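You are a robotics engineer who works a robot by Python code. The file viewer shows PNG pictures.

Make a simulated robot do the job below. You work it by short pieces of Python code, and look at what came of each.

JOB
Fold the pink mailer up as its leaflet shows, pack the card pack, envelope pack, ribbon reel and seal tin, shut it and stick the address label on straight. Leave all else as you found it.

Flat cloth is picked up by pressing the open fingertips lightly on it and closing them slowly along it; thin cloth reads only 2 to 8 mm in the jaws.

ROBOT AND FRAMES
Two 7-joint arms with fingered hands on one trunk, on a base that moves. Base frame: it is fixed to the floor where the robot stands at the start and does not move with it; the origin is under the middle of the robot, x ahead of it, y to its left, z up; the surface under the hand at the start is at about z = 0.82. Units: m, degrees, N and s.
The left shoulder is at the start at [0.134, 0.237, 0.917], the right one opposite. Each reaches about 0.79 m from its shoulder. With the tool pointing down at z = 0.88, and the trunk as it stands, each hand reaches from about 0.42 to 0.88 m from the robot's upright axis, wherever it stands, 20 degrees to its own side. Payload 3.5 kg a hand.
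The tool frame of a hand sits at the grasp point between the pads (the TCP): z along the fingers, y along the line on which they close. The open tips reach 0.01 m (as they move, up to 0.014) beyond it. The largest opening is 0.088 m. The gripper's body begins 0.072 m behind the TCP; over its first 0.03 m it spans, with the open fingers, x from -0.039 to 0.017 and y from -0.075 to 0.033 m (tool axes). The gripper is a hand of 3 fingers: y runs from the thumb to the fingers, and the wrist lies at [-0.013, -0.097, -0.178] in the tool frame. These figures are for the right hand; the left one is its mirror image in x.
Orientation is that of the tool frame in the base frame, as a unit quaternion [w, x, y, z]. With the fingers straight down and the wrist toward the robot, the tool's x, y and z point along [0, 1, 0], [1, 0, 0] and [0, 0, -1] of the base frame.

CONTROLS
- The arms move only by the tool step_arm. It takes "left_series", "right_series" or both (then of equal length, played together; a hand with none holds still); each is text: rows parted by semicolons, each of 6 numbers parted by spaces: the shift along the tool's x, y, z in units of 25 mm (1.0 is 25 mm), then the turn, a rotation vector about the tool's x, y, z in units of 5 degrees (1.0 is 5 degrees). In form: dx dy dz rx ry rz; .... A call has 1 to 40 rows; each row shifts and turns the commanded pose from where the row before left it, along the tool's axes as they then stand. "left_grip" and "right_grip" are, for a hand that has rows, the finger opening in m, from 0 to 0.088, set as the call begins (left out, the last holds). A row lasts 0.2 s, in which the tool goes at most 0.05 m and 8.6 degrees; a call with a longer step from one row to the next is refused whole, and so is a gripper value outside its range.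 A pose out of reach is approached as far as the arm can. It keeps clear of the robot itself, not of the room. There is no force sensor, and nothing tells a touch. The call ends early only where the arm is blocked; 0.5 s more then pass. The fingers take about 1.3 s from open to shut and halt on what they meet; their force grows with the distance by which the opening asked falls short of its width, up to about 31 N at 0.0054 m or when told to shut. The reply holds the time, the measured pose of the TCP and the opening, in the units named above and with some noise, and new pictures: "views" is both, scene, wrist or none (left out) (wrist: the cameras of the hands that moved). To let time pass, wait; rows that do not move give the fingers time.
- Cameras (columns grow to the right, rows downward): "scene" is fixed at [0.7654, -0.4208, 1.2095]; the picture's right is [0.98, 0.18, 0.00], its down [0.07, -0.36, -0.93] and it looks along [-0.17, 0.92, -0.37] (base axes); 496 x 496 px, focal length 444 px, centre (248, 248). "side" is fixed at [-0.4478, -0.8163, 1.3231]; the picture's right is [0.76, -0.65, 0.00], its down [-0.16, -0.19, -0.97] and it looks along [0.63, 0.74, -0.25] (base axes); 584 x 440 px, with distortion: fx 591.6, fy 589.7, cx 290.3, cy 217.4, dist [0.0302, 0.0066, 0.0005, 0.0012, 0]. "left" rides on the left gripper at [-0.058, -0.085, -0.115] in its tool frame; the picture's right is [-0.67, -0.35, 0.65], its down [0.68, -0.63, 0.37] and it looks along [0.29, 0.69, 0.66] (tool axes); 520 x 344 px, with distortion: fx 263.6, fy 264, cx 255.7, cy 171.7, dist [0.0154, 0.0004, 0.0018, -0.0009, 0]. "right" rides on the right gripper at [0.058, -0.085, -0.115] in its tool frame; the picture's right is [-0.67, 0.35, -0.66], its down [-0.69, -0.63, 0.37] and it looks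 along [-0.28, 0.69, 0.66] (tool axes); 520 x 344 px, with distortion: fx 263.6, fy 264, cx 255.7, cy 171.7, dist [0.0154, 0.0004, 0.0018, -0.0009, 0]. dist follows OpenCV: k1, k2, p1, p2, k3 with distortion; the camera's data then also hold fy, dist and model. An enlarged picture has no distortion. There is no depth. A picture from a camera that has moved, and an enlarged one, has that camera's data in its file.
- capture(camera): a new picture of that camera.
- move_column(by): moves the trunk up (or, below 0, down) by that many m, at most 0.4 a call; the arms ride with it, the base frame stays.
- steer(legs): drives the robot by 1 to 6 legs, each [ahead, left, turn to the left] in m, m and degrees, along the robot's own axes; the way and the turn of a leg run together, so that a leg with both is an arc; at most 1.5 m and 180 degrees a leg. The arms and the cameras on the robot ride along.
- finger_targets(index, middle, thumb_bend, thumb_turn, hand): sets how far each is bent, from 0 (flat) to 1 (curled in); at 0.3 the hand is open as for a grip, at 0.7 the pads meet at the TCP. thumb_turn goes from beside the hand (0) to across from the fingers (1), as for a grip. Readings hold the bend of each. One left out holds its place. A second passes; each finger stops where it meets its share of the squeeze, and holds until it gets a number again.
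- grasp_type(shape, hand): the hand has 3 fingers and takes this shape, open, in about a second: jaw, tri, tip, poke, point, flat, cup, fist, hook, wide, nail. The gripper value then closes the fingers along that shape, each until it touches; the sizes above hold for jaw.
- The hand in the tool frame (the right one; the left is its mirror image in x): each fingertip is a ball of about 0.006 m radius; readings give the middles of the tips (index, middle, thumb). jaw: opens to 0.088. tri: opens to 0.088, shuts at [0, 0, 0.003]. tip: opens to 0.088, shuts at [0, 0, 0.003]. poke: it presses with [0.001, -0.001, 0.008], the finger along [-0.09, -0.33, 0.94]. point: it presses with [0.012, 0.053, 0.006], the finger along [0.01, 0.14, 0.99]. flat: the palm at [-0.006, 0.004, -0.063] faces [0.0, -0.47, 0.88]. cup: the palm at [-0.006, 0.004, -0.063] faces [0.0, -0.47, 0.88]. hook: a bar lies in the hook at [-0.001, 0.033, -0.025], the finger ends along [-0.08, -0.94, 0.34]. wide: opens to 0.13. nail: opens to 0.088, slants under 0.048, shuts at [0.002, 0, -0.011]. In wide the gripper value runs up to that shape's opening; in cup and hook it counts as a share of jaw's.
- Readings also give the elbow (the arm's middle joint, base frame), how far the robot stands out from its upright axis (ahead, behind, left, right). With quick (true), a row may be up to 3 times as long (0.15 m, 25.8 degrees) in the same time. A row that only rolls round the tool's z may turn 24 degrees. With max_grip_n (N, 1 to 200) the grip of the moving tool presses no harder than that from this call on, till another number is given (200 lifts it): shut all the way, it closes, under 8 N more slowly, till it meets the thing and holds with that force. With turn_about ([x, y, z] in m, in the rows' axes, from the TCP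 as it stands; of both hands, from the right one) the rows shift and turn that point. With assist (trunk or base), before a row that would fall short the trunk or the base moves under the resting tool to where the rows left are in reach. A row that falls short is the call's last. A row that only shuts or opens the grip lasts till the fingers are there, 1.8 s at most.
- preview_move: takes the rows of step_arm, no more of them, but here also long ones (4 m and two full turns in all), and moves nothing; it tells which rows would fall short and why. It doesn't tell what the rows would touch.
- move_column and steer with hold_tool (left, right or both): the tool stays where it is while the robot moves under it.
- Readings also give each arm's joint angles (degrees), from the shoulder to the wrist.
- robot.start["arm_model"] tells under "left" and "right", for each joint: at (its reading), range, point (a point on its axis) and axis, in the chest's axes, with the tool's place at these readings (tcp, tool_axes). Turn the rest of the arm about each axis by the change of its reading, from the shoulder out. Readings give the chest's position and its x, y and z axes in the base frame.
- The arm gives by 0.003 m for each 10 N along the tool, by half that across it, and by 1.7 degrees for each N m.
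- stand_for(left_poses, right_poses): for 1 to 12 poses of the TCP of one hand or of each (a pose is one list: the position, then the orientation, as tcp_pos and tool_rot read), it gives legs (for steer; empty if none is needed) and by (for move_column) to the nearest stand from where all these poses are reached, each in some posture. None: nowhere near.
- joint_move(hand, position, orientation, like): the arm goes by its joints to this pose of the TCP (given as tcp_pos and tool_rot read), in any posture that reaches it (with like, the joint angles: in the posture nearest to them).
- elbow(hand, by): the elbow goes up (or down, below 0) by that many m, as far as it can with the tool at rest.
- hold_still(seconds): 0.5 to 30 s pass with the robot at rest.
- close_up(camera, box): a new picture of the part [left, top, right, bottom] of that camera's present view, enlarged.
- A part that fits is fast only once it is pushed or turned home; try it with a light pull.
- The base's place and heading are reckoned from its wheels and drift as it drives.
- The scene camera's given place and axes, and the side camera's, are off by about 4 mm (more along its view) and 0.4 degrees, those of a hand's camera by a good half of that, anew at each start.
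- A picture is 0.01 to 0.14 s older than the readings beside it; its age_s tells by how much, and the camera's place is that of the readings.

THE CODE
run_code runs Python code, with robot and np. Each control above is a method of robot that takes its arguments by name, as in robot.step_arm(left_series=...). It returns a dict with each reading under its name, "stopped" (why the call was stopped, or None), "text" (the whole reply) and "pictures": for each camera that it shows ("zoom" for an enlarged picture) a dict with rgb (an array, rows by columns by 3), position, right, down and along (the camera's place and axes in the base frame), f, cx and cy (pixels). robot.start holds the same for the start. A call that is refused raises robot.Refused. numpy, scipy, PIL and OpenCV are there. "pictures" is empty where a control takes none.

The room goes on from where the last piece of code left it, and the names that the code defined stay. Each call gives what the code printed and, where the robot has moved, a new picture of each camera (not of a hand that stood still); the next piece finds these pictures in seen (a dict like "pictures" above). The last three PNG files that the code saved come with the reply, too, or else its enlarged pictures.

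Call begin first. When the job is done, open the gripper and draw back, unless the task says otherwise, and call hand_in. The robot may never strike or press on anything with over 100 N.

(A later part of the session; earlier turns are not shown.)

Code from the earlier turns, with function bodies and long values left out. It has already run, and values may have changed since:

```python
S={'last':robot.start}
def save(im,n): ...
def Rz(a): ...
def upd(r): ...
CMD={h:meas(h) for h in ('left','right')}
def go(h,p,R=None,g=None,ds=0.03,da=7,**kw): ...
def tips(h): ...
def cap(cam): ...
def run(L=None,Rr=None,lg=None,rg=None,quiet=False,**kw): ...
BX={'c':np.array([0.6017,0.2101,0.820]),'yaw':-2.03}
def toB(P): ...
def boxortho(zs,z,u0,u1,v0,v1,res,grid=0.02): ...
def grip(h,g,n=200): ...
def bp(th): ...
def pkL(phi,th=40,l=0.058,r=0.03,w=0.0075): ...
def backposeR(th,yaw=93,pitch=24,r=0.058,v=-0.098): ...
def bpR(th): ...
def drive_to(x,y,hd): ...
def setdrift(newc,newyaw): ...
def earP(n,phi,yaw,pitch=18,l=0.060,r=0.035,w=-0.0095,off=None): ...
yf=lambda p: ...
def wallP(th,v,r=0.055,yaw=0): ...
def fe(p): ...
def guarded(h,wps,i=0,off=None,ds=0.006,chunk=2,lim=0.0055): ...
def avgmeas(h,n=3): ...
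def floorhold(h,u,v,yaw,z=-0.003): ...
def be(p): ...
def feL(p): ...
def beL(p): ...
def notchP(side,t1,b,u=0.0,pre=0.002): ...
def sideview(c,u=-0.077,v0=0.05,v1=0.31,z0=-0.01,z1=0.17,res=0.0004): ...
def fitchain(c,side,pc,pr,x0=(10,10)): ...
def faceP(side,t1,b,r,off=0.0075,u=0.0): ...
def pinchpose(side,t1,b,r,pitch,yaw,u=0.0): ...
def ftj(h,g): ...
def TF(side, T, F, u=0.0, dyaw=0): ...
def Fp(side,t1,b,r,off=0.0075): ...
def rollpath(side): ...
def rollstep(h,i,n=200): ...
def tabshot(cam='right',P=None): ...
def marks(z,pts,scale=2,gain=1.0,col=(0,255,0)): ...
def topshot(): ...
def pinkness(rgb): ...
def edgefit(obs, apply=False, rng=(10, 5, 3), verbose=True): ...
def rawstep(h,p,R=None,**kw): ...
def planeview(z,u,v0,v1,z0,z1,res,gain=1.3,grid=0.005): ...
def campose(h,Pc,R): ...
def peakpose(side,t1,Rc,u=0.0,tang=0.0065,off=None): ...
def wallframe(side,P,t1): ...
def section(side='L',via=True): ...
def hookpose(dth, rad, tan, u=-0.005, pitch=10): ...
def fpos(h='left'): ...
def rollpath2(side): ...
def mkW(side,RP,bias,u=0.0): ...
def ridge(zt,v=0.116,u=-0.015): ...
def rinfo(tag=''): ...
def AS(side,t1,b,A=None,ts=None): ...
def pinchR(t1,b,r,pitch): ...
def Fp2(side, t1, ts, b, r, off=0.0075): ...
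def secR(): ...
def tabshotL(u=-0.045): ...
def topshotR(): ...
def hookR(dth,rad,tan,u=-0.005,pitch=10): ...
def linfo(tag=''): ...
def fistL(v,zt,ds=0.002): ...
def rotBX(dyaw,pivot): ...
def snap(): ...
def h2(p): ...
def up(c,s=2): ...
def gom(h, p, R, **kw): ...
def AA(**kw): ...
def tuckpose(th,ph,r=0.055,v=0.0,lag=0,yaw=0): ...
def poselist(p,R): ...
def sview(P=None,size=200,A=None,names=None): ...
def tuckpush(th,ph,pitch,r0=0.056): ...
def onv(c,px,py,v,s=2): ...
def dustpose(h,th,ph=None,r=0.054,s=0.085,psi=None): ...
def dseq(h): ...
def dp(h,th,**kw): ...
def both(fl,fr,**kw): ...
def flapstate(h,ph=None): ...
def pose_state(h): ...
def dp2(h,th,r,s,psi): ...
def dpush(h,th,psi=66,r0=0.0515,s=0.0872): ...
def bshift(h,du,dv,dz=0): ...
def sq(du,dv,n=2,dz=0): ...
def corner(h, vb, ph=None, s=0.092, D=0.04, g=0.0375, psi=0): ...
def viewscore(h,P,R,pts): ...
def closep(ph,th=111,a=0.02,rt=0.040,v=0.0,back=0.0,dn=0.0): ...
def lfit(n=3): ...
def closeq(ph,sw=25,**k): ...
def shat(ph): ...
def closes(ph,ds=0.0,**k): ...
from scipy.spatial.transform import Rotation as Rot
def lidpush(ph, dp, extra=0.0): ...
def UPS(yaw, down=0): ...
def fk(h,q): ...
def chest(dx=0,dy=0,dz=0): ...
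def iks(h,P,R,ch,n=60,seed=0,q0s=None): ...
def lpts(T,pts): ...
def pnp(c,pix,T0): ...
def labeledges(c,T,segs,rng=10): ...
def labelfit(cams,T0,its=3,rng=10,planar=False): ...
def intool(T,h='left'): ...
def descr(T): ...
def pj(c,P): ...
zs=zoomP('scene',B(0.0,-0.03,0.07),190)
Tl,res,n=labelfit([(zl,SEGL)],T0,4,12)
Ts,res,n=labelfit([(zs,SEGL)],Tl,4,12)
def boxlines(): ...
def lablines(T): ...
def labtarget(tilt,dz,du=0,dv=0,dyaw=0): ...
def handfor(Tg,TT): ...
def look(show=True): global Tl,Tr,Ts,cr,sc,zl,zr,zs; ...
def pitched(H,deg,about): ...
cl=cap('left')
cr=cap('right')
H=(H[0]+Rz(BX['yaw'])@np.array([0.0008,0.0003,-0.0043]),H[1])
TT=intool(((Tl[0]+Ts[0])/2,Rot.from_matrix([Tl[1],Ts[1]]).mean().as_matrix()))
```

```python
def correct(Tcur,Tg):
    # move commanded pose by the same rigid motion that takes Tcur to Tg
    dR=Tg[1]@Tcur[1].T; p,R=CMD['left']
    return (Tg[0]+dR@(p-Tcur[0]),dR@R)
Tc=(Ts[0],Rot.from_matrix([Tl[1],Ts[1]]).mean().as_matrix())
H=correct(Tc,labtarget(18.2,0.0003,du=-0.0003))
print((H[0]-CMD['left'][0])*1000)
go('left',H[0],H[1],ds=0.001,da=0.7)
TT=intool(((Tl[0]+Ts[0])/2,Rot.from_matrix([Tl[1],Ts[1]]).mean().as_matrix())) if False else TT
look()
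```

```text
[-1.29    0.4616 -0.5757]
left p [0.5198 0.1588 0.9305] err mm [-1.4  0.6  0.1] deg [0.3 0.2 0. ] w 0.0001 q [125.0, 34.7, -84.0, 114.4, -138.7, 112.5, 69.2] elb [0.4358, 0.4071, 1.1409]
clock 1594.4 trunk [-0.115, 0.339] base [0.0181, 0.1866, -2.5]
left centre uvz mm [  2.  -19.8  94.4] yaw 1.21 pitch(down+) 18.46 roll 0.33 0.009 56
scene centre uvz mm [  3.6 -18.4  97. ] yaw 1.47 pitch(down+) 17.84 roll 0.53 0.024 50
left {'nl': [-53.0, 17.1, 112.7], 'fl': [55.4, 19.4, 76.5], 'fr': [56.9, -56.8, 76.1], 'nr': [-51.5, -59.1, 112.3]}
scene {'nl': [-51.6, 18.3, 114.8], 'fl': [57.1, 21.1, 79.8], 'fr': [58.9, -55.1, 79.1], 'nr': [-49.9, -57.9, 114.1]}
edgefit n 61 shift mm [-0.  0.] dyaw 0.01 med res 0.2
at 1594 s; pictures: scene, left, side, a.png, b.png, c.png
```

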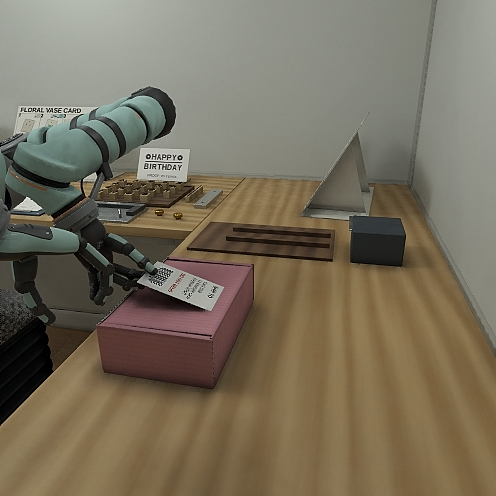

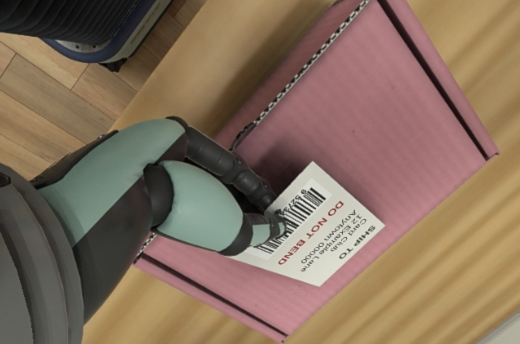

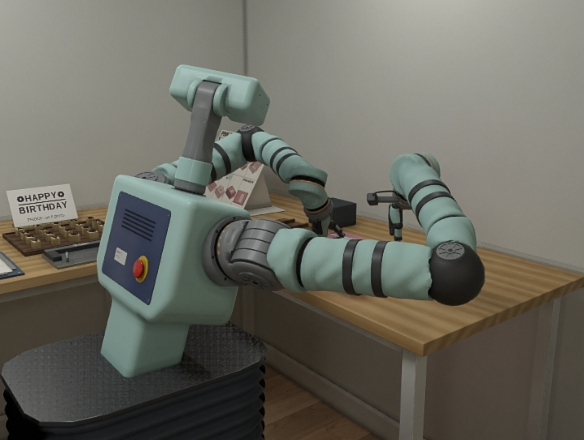

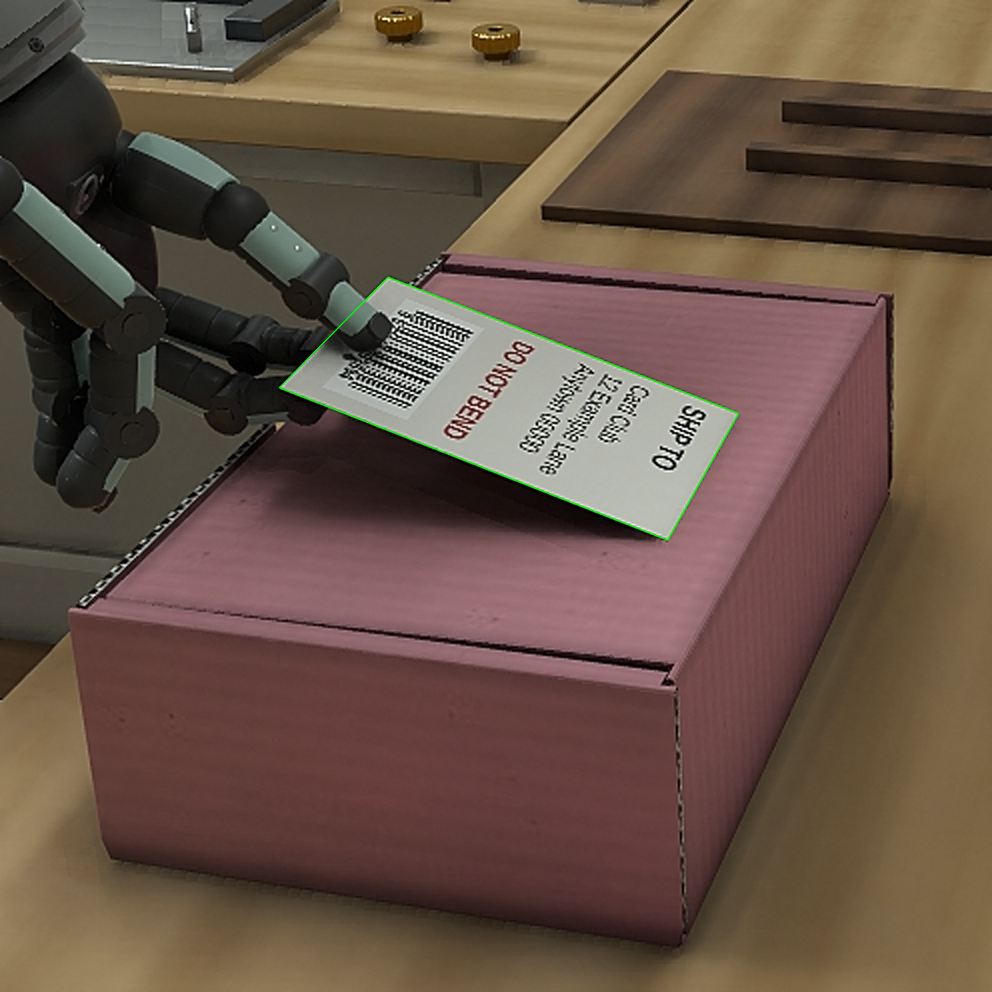

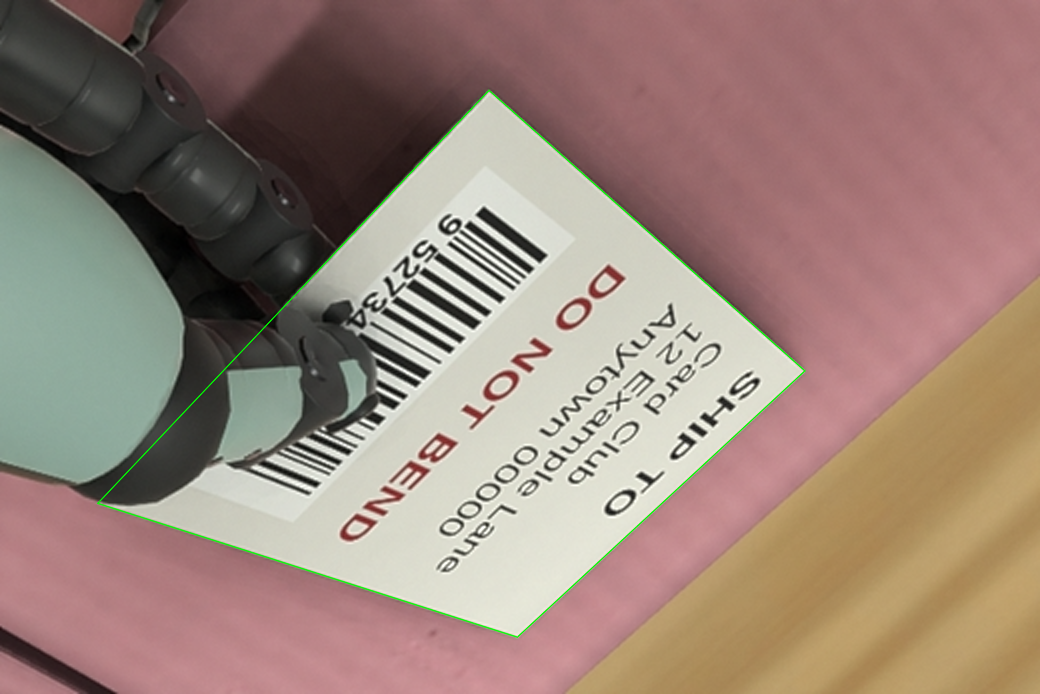

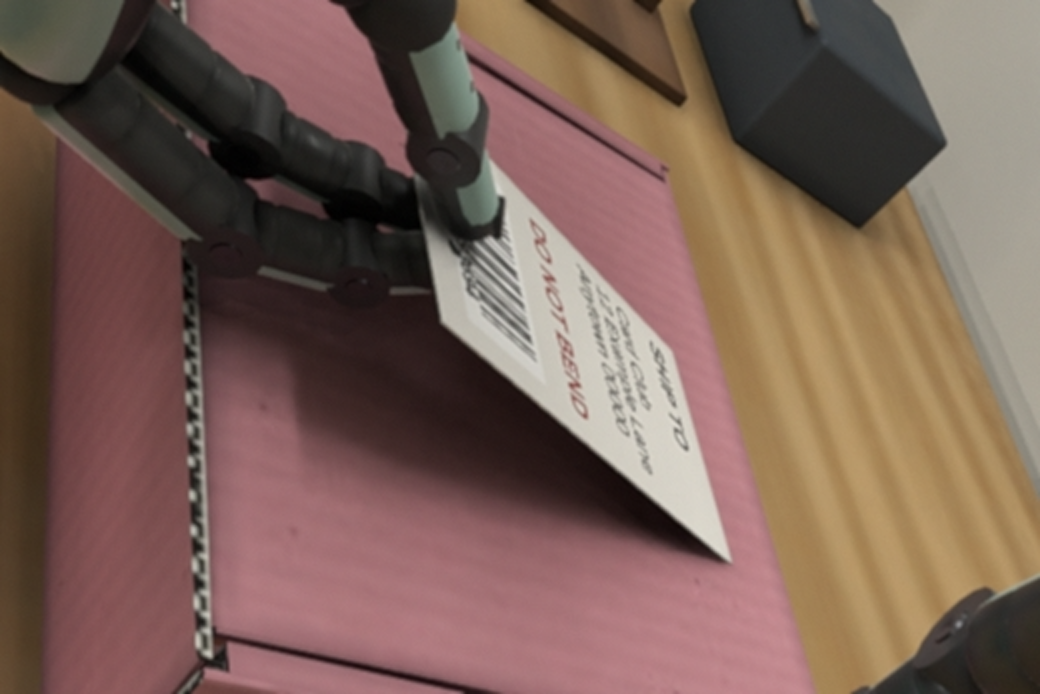

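```python
Tc=(Ts[0],Rot.from_matrix([Tl[1],Ts[1]]).mean().as_matrix())
TT=intool(((Tl[0]+Ts[0])/2,Tc[1]))
H=correct(Tc,labtarget(18.2,0.0003,du=-0.0003,dyaw=-0.3))
print((H[0]-CMD['left'][0])*1000)
go('left',H[0],H[1],ds=0.001,da=0.7)
look()
print(S['last']['left_fingertips'],S['last']['left_bend'])
```

```text
[0.8747 0.0632 0.2523]
left p [0.521  0.1585 0.9319] err mm [-1.1  0.2  1.2] deg [0.3 0.2 0.1] w 0.0001 q [124.6, 35.4, -83.6, 115.0, -138.7, 111.5, 68.4] elb [0.4387, 0.4131, 1.1394]
clock 1595.3 trunk [-0.115, 0.339] base [0.0181, 0.1866, -2.5]
left centre uvz mm [  2.9 -21.   94.3] yaw -0.21 pitch(down+) 18.87 roll 0.11 0.013 56
scene centre uvz mm [  4.2 -18.9  96.7] yaw -0.10 pitch(down+) 18.41 roll 0.21 0.027 51
left {'nl': [-51.0, 17.3, 112.9], 'fl': [57.1, 16.9, 75.9], 'fr': [56.8, -59.3, 75.8], 'nr': [-51.4, -58.9, 112.7]}
scene {'nl': [-49.9, 19.2, 114.9], 'fl': [58.6, 19.1, 78.8], 'fr': [58.3, -57.1, 78.6], 'nr': [-50.1, -57.0, 114.7]}
edgefit n 62 shift mm [0. 0.] dyaw 0.02 med res 0.16
[[-0.0047, 0.0046, 0.0038], [0.0091, 0.0033, 0.0027], [0.0005, -0.0064, 0.0024]] [0.71, 0.71, 0.71, 1.0]
at 1595 s; pictures: scene, side, a.png, b.png, c.png
```

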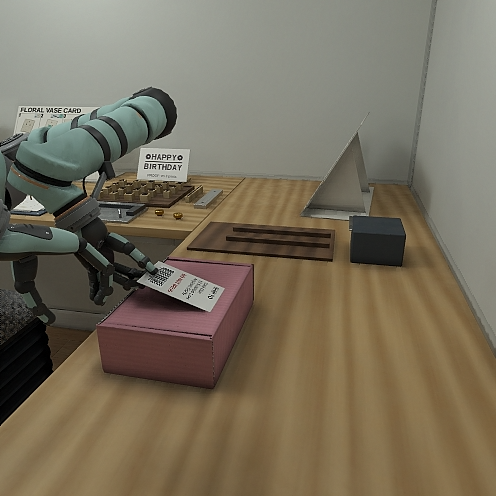

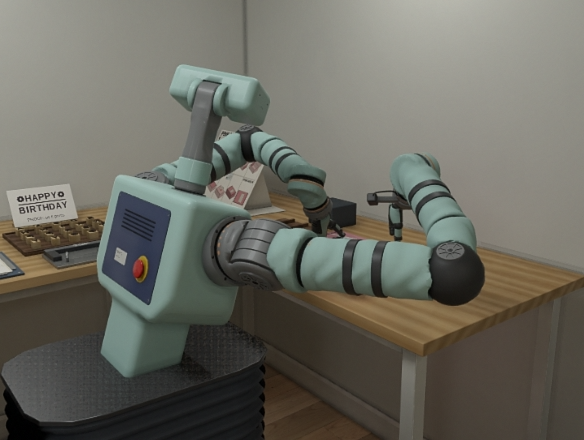

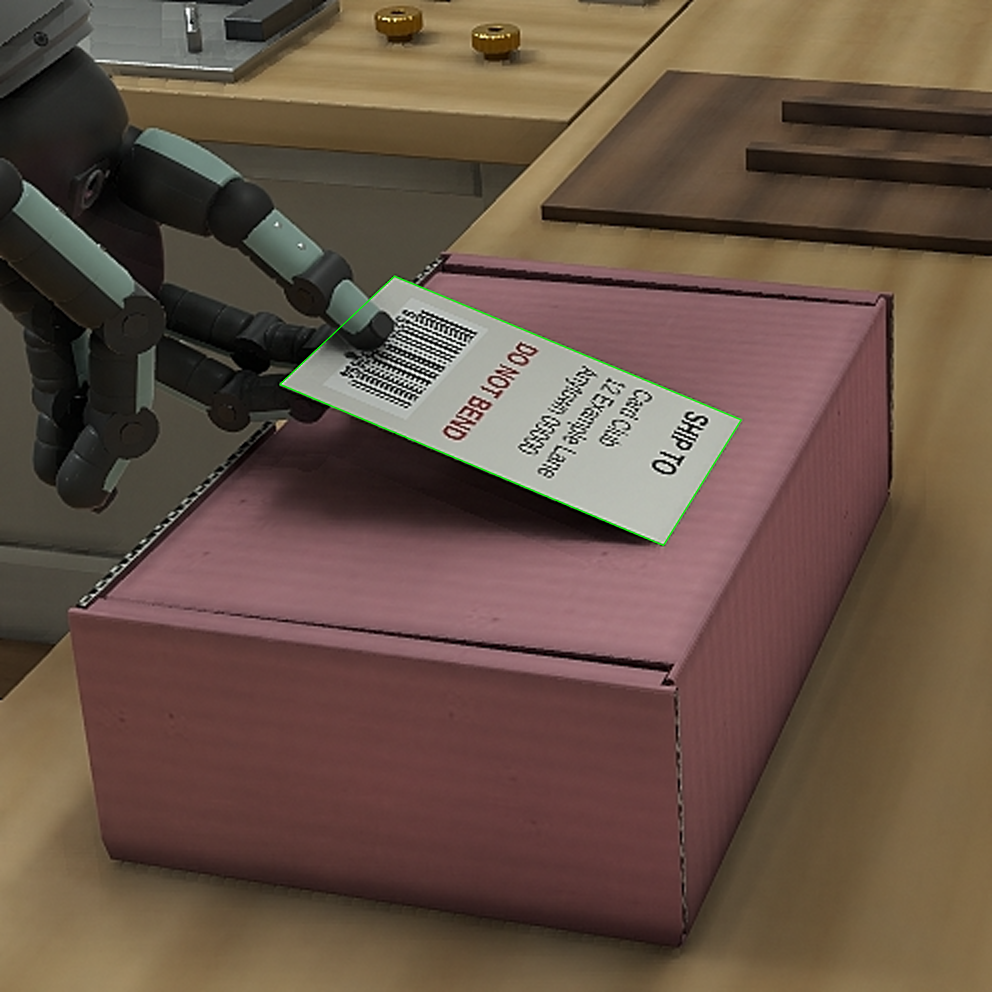

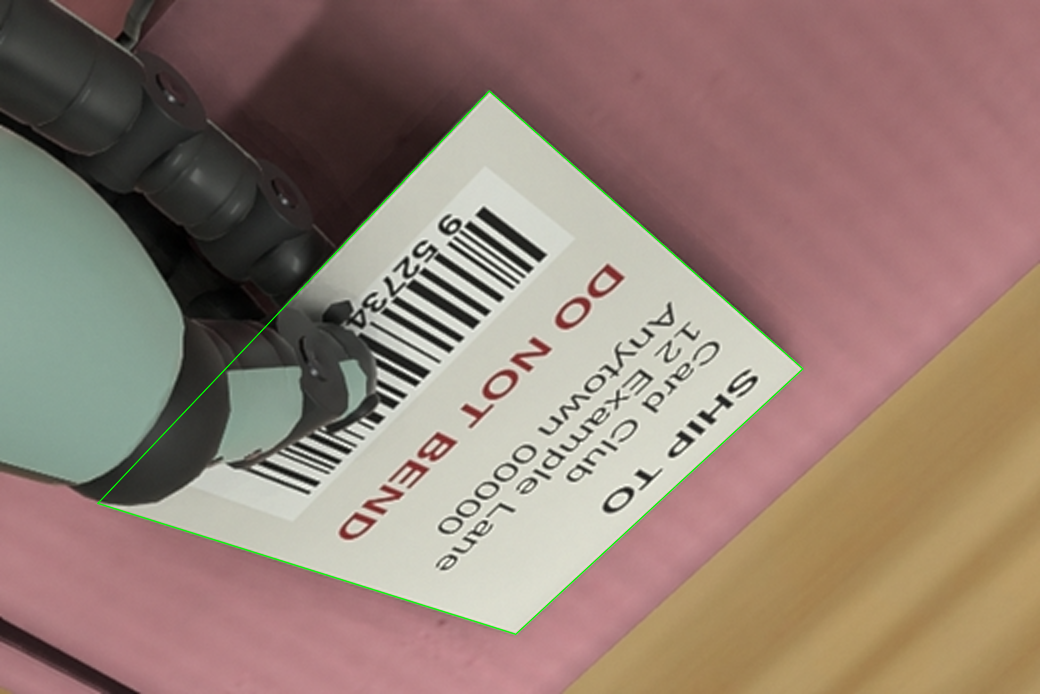

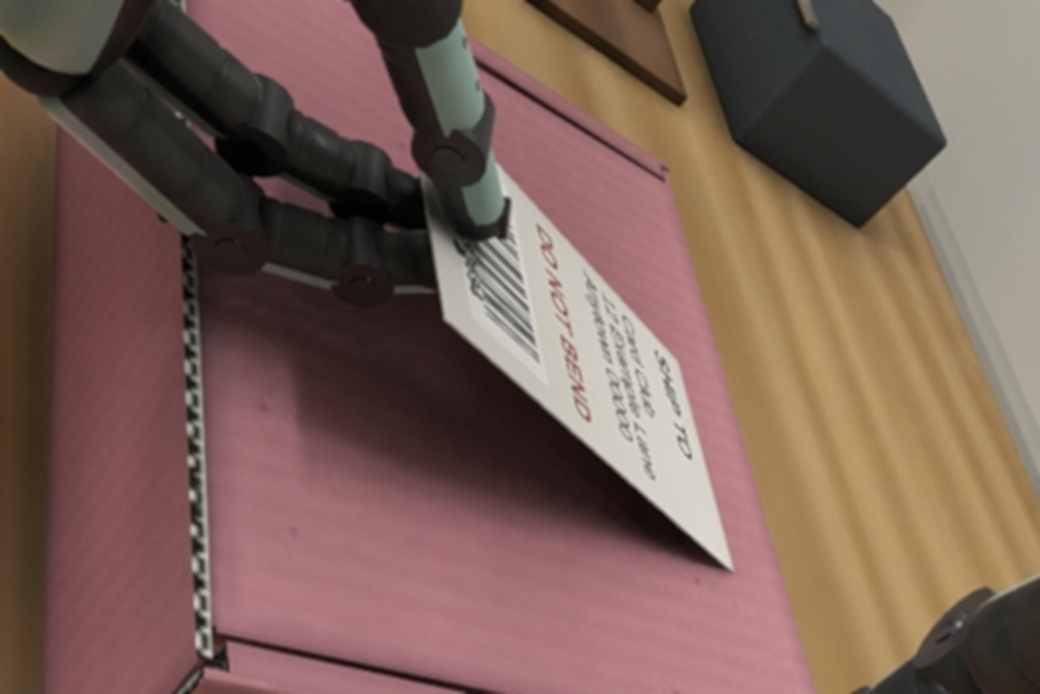

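```python
TT=intool(((Tl[0]+Ts[0])/2,Rot.from_matrix([Tl[1],Ts[1]]).mean().as_matrix()))
r=robot.finger_targets(thumb_bend=0.55,hand='left'); upd(r)
look()
print(S['last']['left_fingertips'],S['last']['left_bend'])
print([np.round(toB(t)*1000,1) for t in tips('left')])
```

```text
left centre uvz mm [  3.7 -19.3  94.8] yaw 0.93 pitch(down+) 19.32 roll 0.13 0.028 56
scene centre uvz mm [  4.9 -16.9  96.9] yaw 1.14 pitch(down+) 18.88 roll 0.28 0.033 48
left {'nl': [-50.8, 17.9, 113.8], 'fl': [57.0, 19.7, 76.0], 'fr': [58.2, -56.5, 75.8], 'nr': [-49.6, -58.3, 113.7]}
scene {'nl': [-49.9, 20.2, 115.5], 'fl': [58.3, 22.3, 78.6], 'fr': [59.6, -53.9, 78.2], 'nr': [-48.5, -56.0, 115.2]}
edgefit n 62 shift mm [ 0. -0.] dyaw 0.01 med res 0.15
[[-0.0047, 0.0046, 0.0038], [0.0091, 0.0033, 0.0027], [0.0006, -0.0116, 0.0025]] [0.7, 0.71, 0.66, 1.0]
[array([-44.5, -16.2, 106.8]), array([-45. , -30.1, 106.8]), array([-39.7, -23.2, 121.6])]
at 1597 s; pictures: scene, side, a.png, b.png, c.png
```

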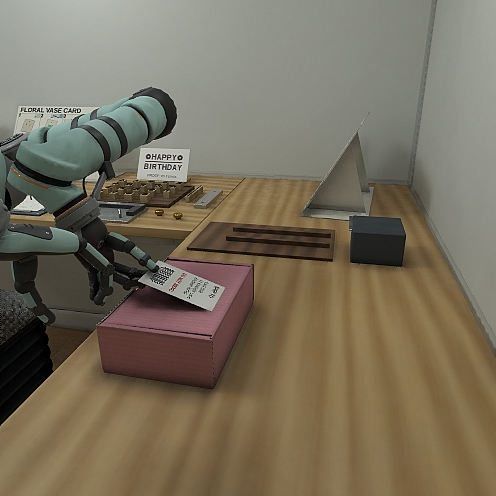

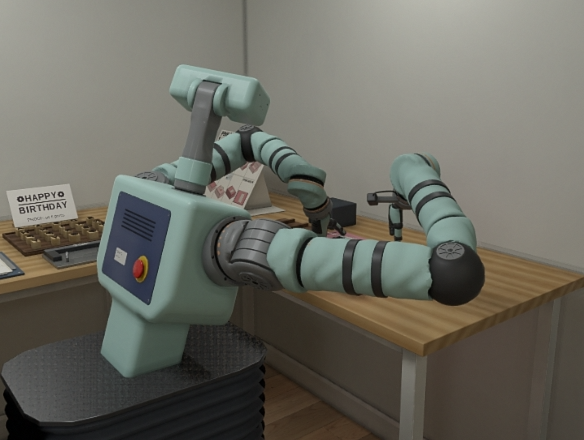

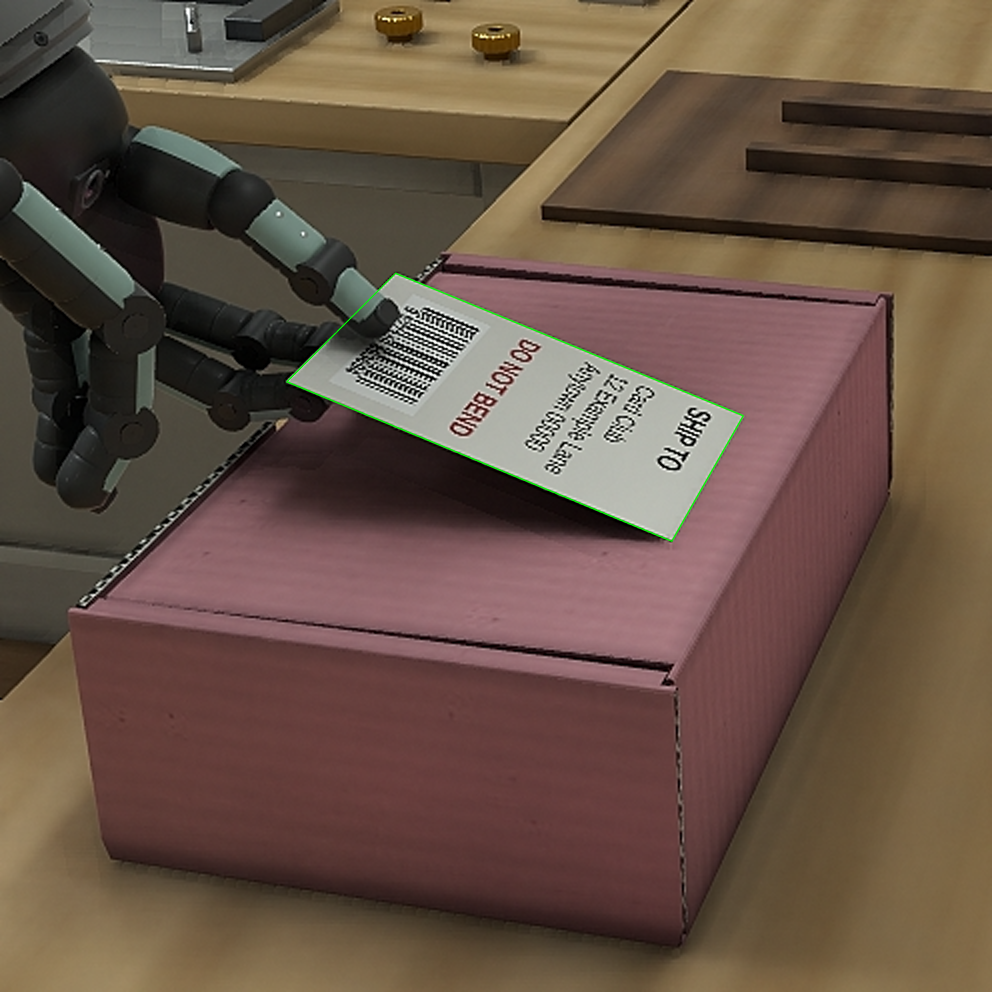

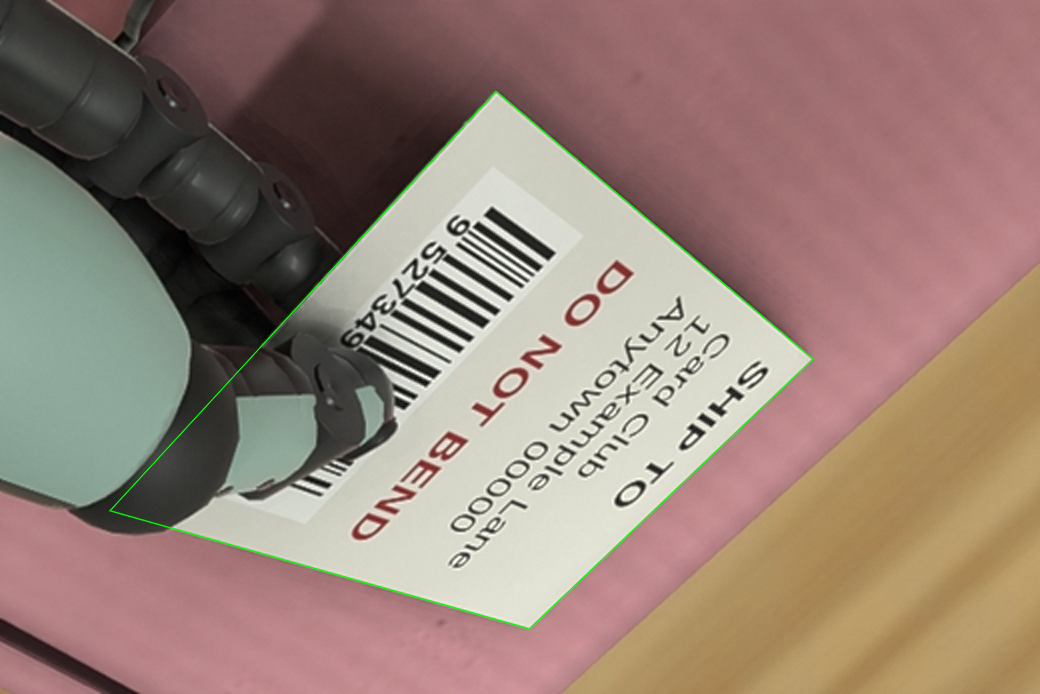

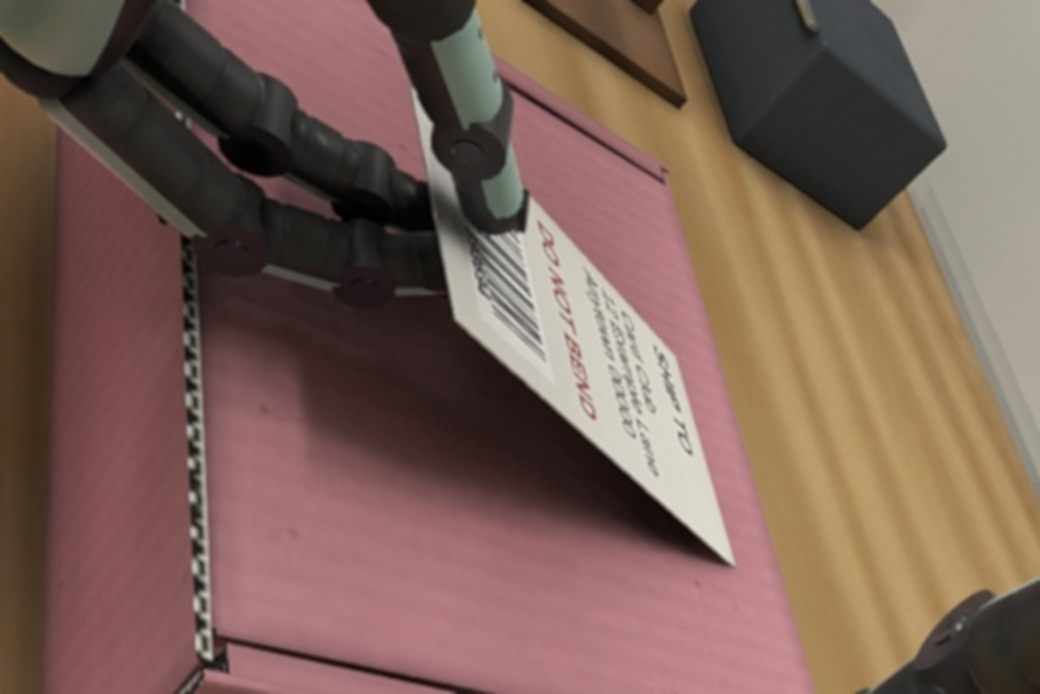

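```python
run(L=[CMD['left']],max_grip_n=1)
r=robot.finger_targets(thumb_bend=0.72,hand='left'); upd(r)
upd(robot.hold_still(seconds=1.0))
look()
print(S['last']['left_fingertips'],S['last']['left_bend'])
print([np.round(toB(t)*1000,1) for t in tips('left')])
```

```text
left p [0.521  0.1586 0.9319] err mm [-1.1  0.3  1.2] deg [0.3 0.2 0.1] w 0.0052 q [124.6, 35.4, -83.6, 115.0, -138.7, 111.6, 68.4] elb [0.4387, 0.4131, 1.1394]
clock 1597.3 trunk [-0.115, 0.339] base [0.0181, 0.1866, -2.5]
left centre uvz mm [  3.7 -19.3  94.8] yaw 1.01 pitch(down+) 19.41 roll 0.07 0.017 56
scene centre uvz mm [  5.3 -18.   97.7] yaw 1.19 pitch(down+) 18.91 roll 0.19 0.017 46
left {'nl': [-50.8, 17.9, 113.9], 'fl': [57.0, 19.8, 75.9], 'fr': [58.3, -56.4, 75.8], 'nr': [-49.5, -58.3, 113.8]}
scene {'nl': [-49.5, 18.9, 116.3], 'fl': [58.6, 21.2, 79.3], 'fr': [60.1, -55.0, 79.0], 'nr': [-48.0, -57.3, 116.1]}
edgefit n 63 shift mm [0. 0.] dyaw 0.02 med res 0.15
[[-0.0047, 0.0046, 0.0038], [0.0091, 0.0033, 0.0027], [0.0005, -0.0149, 0.0033]] [0.7, 0.71, 0.63, 1.0]
[array([-44.5, -16.2, 106.8]), array([-45. , -30.1, 106.8]), array([-37.7, -23.4, 124.4])]
at 1599 s; pictures: scene, left, side, a.png, b.png, c.png
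```

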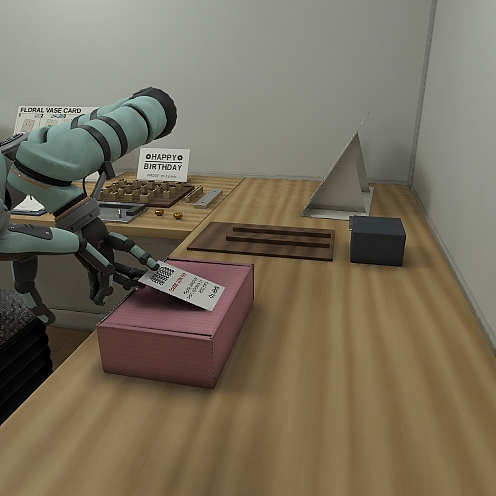

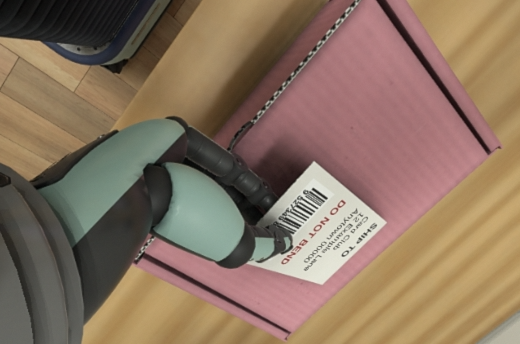

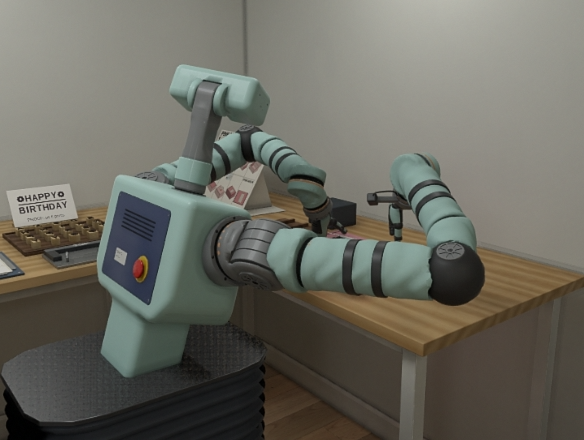

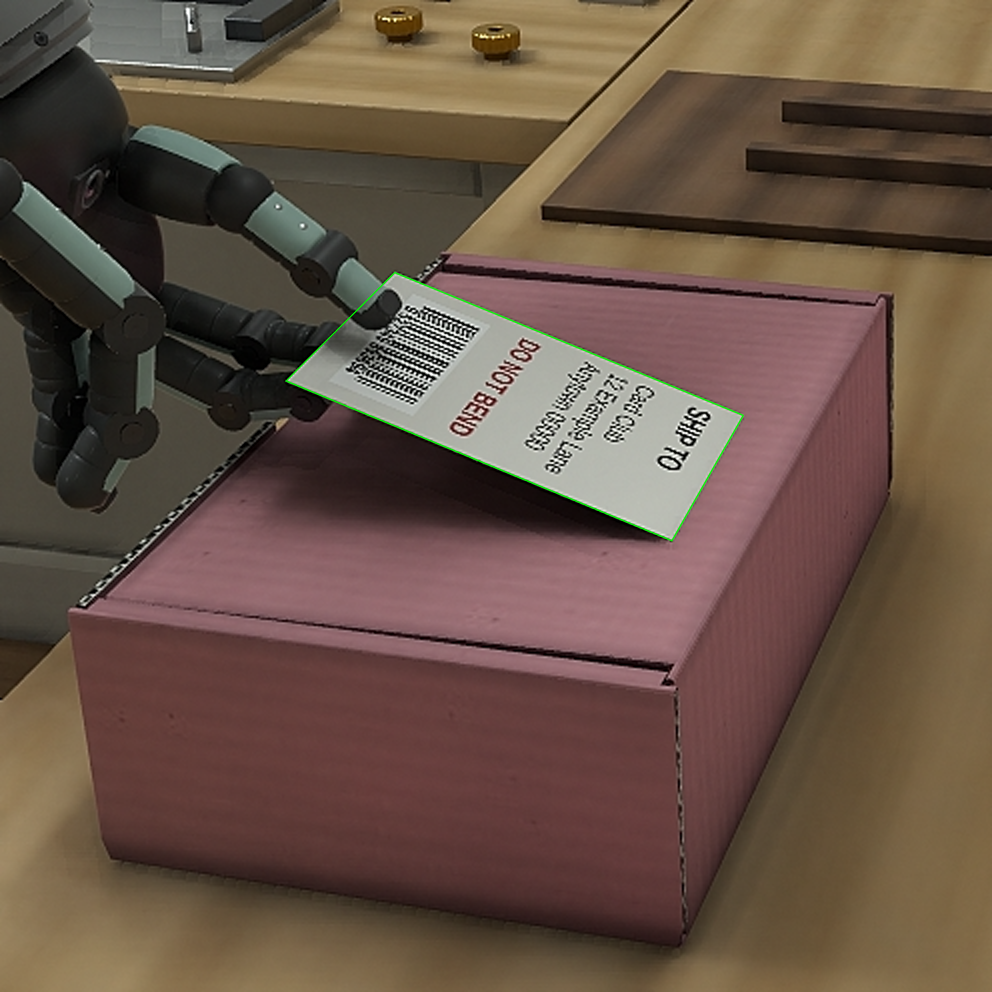

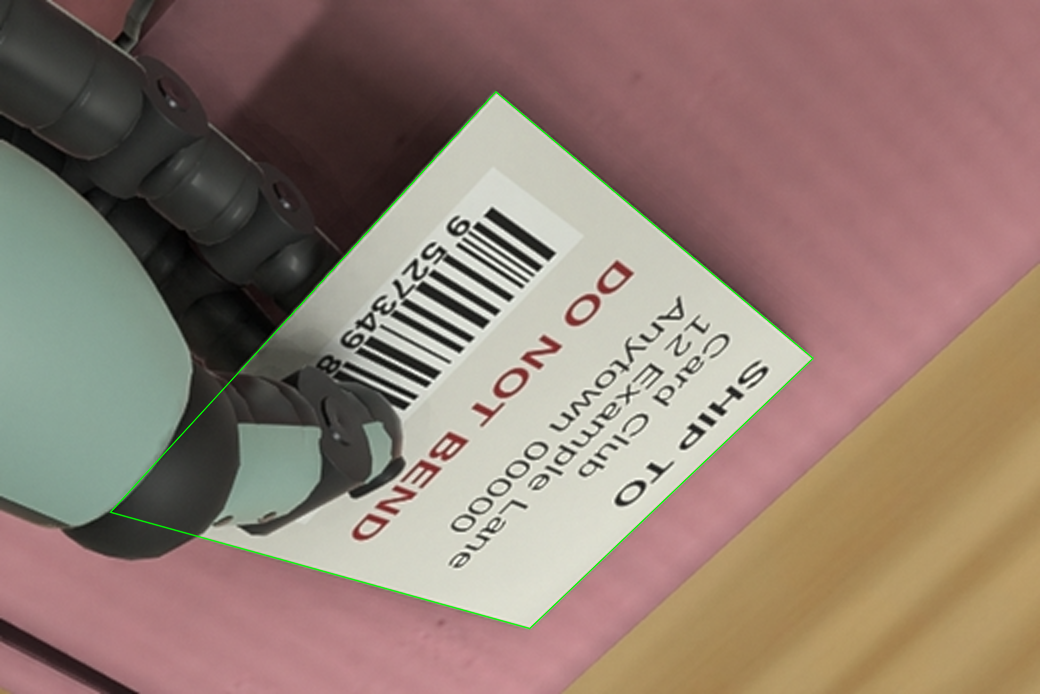

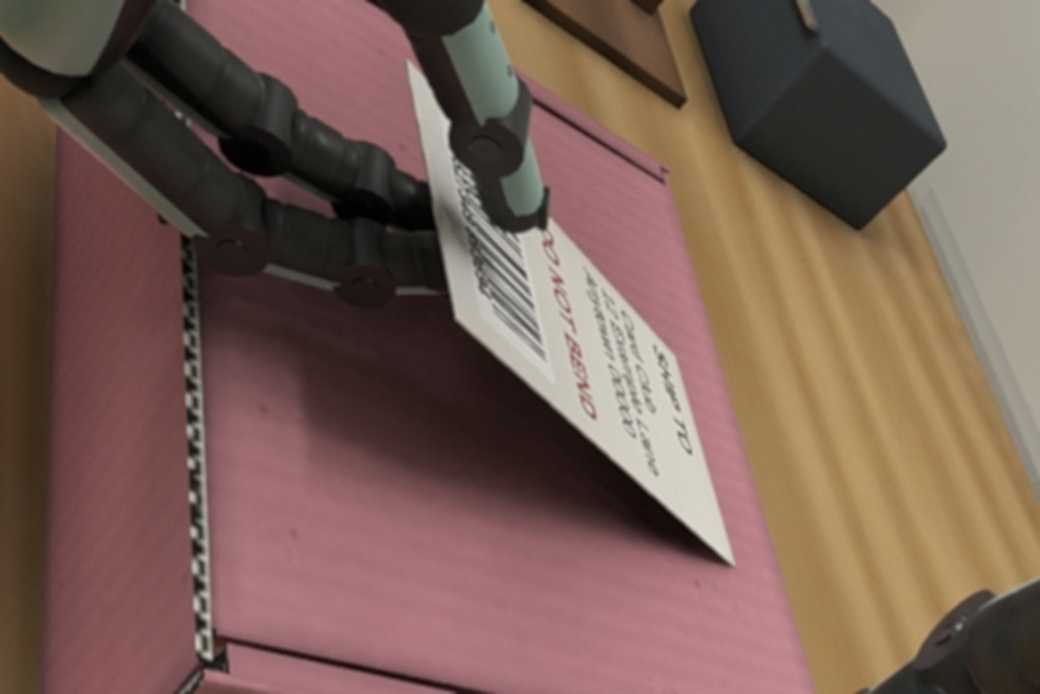

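```python
for i in range(4):
    upd(robot.hold_still(seconds=1.0)); print(S['last']['left_fingertips'],S['last']['left_bend'])
look(False)
```

```text
[[-0.0047, 0.0046, 0.0038], [0.0091, 0.0033, 0.0027], [0.0005, -0.0149, 0.0033]] [0.7, 0.71, 0.63, 1.0]
[[-0.0047, 0.0046, 0.0038], [0.0091, 0.0033, 0.0027], [0.0005, -0.0149, 0.0033]] [0.7, 0.71, 0.63, 1.0]
[[-0.0047, 0.0046, 0.0038], [0.0091, 0.0033, 0.0027], [0.0005, -0.0149, 0.0033]] [0.7, 0.71, 0.63, 1.0]
[[-0.0047, 0.0046, 0.0038], [0.0091, 0.0033, 0.0027], [0.0005, -0.0149, 0.0033]] [0.7, 0.71, 0.63, 1.0]
left centre uvz mm [  3.6 -19.2  94.9] yaw 1.14 pitch(down+) 19.46 roll 0.16 0.008 56
scene centre uvz mm [  5.1 -17.8  97.6] yaw 1.23 pitch(down+) 18.95 roll 0.21 0.02 46
left {'nl': [-51.0, 17.8, 114.1], 'fl': [56.7, 20.0, 76.0], 'fr': [58.2, -56.2, 75.8], 'nr': [-49.6, -58.4, 113.9]}
scene {'nl': [-49.7, 19.2, 116.3], 'fl': [58.4, 21.5, 79.1], 'fr': [59.9, -54.7, 78.9], 'nr': [-48.1, -57.0, 116.0]}
edgefit n 61 shift mm [-0.   0.1] dyaw -0.0 med res 0.19
at 1603 s; pictures: scene, side, 2622_zoom.png, 2625_zoom.png, 2626_zoom.png
```

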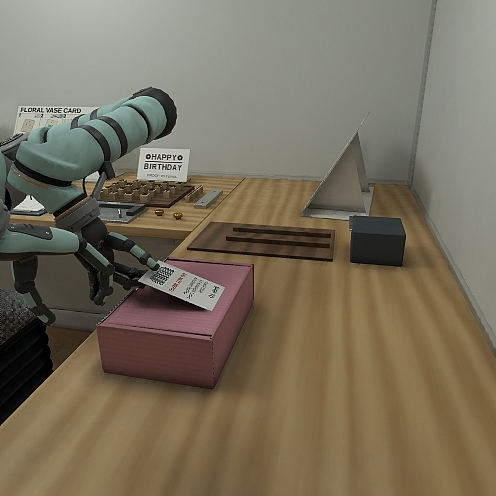

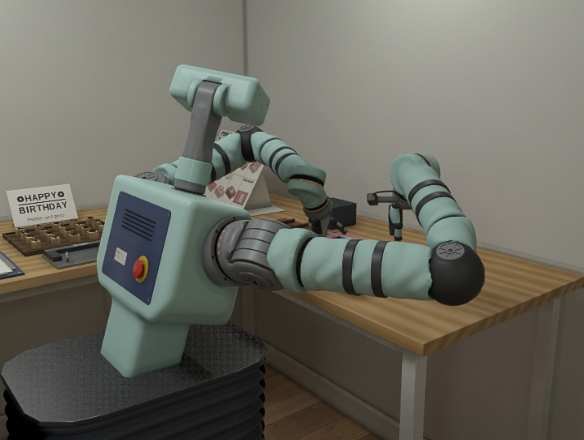

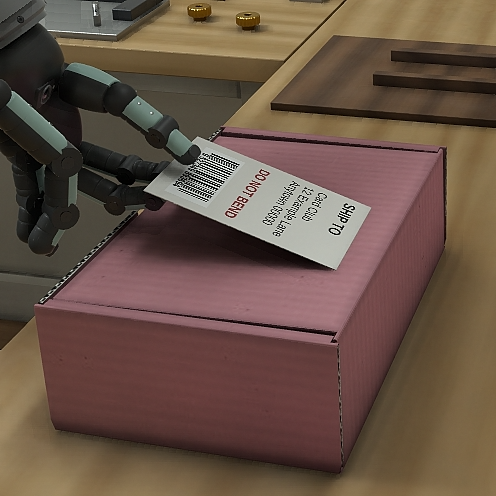

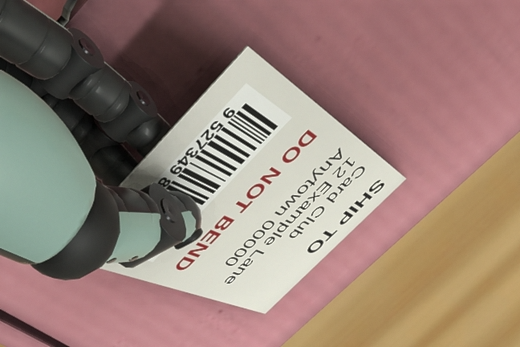

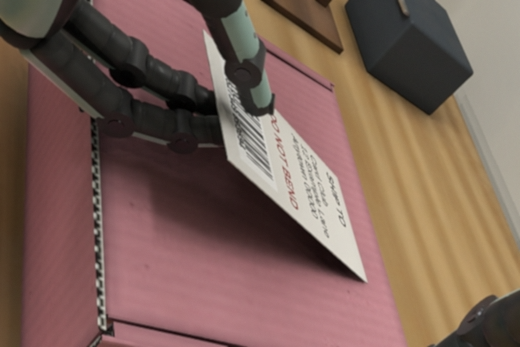

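```python
run(L=[CMD['left']],max_grip_n=3)
r=robot.finger_targets(thumb_bend=0.70,hand='left'); upd(r); print(S['last']['left_fingertips'],S['last']['left_bend'])
for i in range(2):
    upd(robot.hold_still(seconds=1.0)); print(S['last']['left_fingertips'],S['last']['left_bend'])
look()
```

```text
left p [0.521  0.1586 0.9319] err mm [-1.1  0.3  1.2] deg [0.3 0.2 0.1] w 0.0039 q [124.6, 35.4, -83.6, 115.0, -138.7, 111.6, 68.4] elb [0.4387, 0.4131, 1.1394]
clock 1604.1 trunk [-0.115, 0.339] base [0.0181, 0.1866, -2.5]
[[-0.0047, 0.0046, 0.0038], [0.0091, 0.0033, 0.0027], [0.0003, -0.0087, 0.0031]] [0.7, 0.71, 0.7, 1.0]
[[-0.0047, 0.0046, 0.0038], [0.0091, 0.0033, 0.0027], [0.0007, -0.0078, 0.0028]] [0.7, 0.71, 0.69, 1.0]
[[-0.0047, 0.0046, 0.0038], [0.0091, 0.0033, 0.0027], [-0.0002, -0.008, 0.0032]] [0.7, 0.71, 0.7, 1.0]
left centre uvz mm [  3.7 -18.7  94.5] yaw 1.54 pitch(down+) 19.12 roll 0.03 0.033 56
scene centre uvz mm [  4.9 -16.4  96.8] yaw 1.73 pitch(down+) 18.61 roll 0.23 0.024 50
left {'nl': [-51.3, 17.9, 113.2], 'fl': [56.6, 20.8, 75.8], 'fr': [58.7, -55.3, 75.7], 'nr': [-49.3, -58.3, 113.2]}
scene {'nl': [-50.4, 20.1, 115.1], 'fl': [57.9, 23.3, 78.7], 'fr': [60.1, -52.8, 78.4], 'nr': [-48.1, -56.1, 114.9]}
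edgefit n 63 shift mm [-0.  0.] dyaw 0.01 med res 0.15
at 1608 s; pictures: scene, left, side, a.png, b.png, c.png
```

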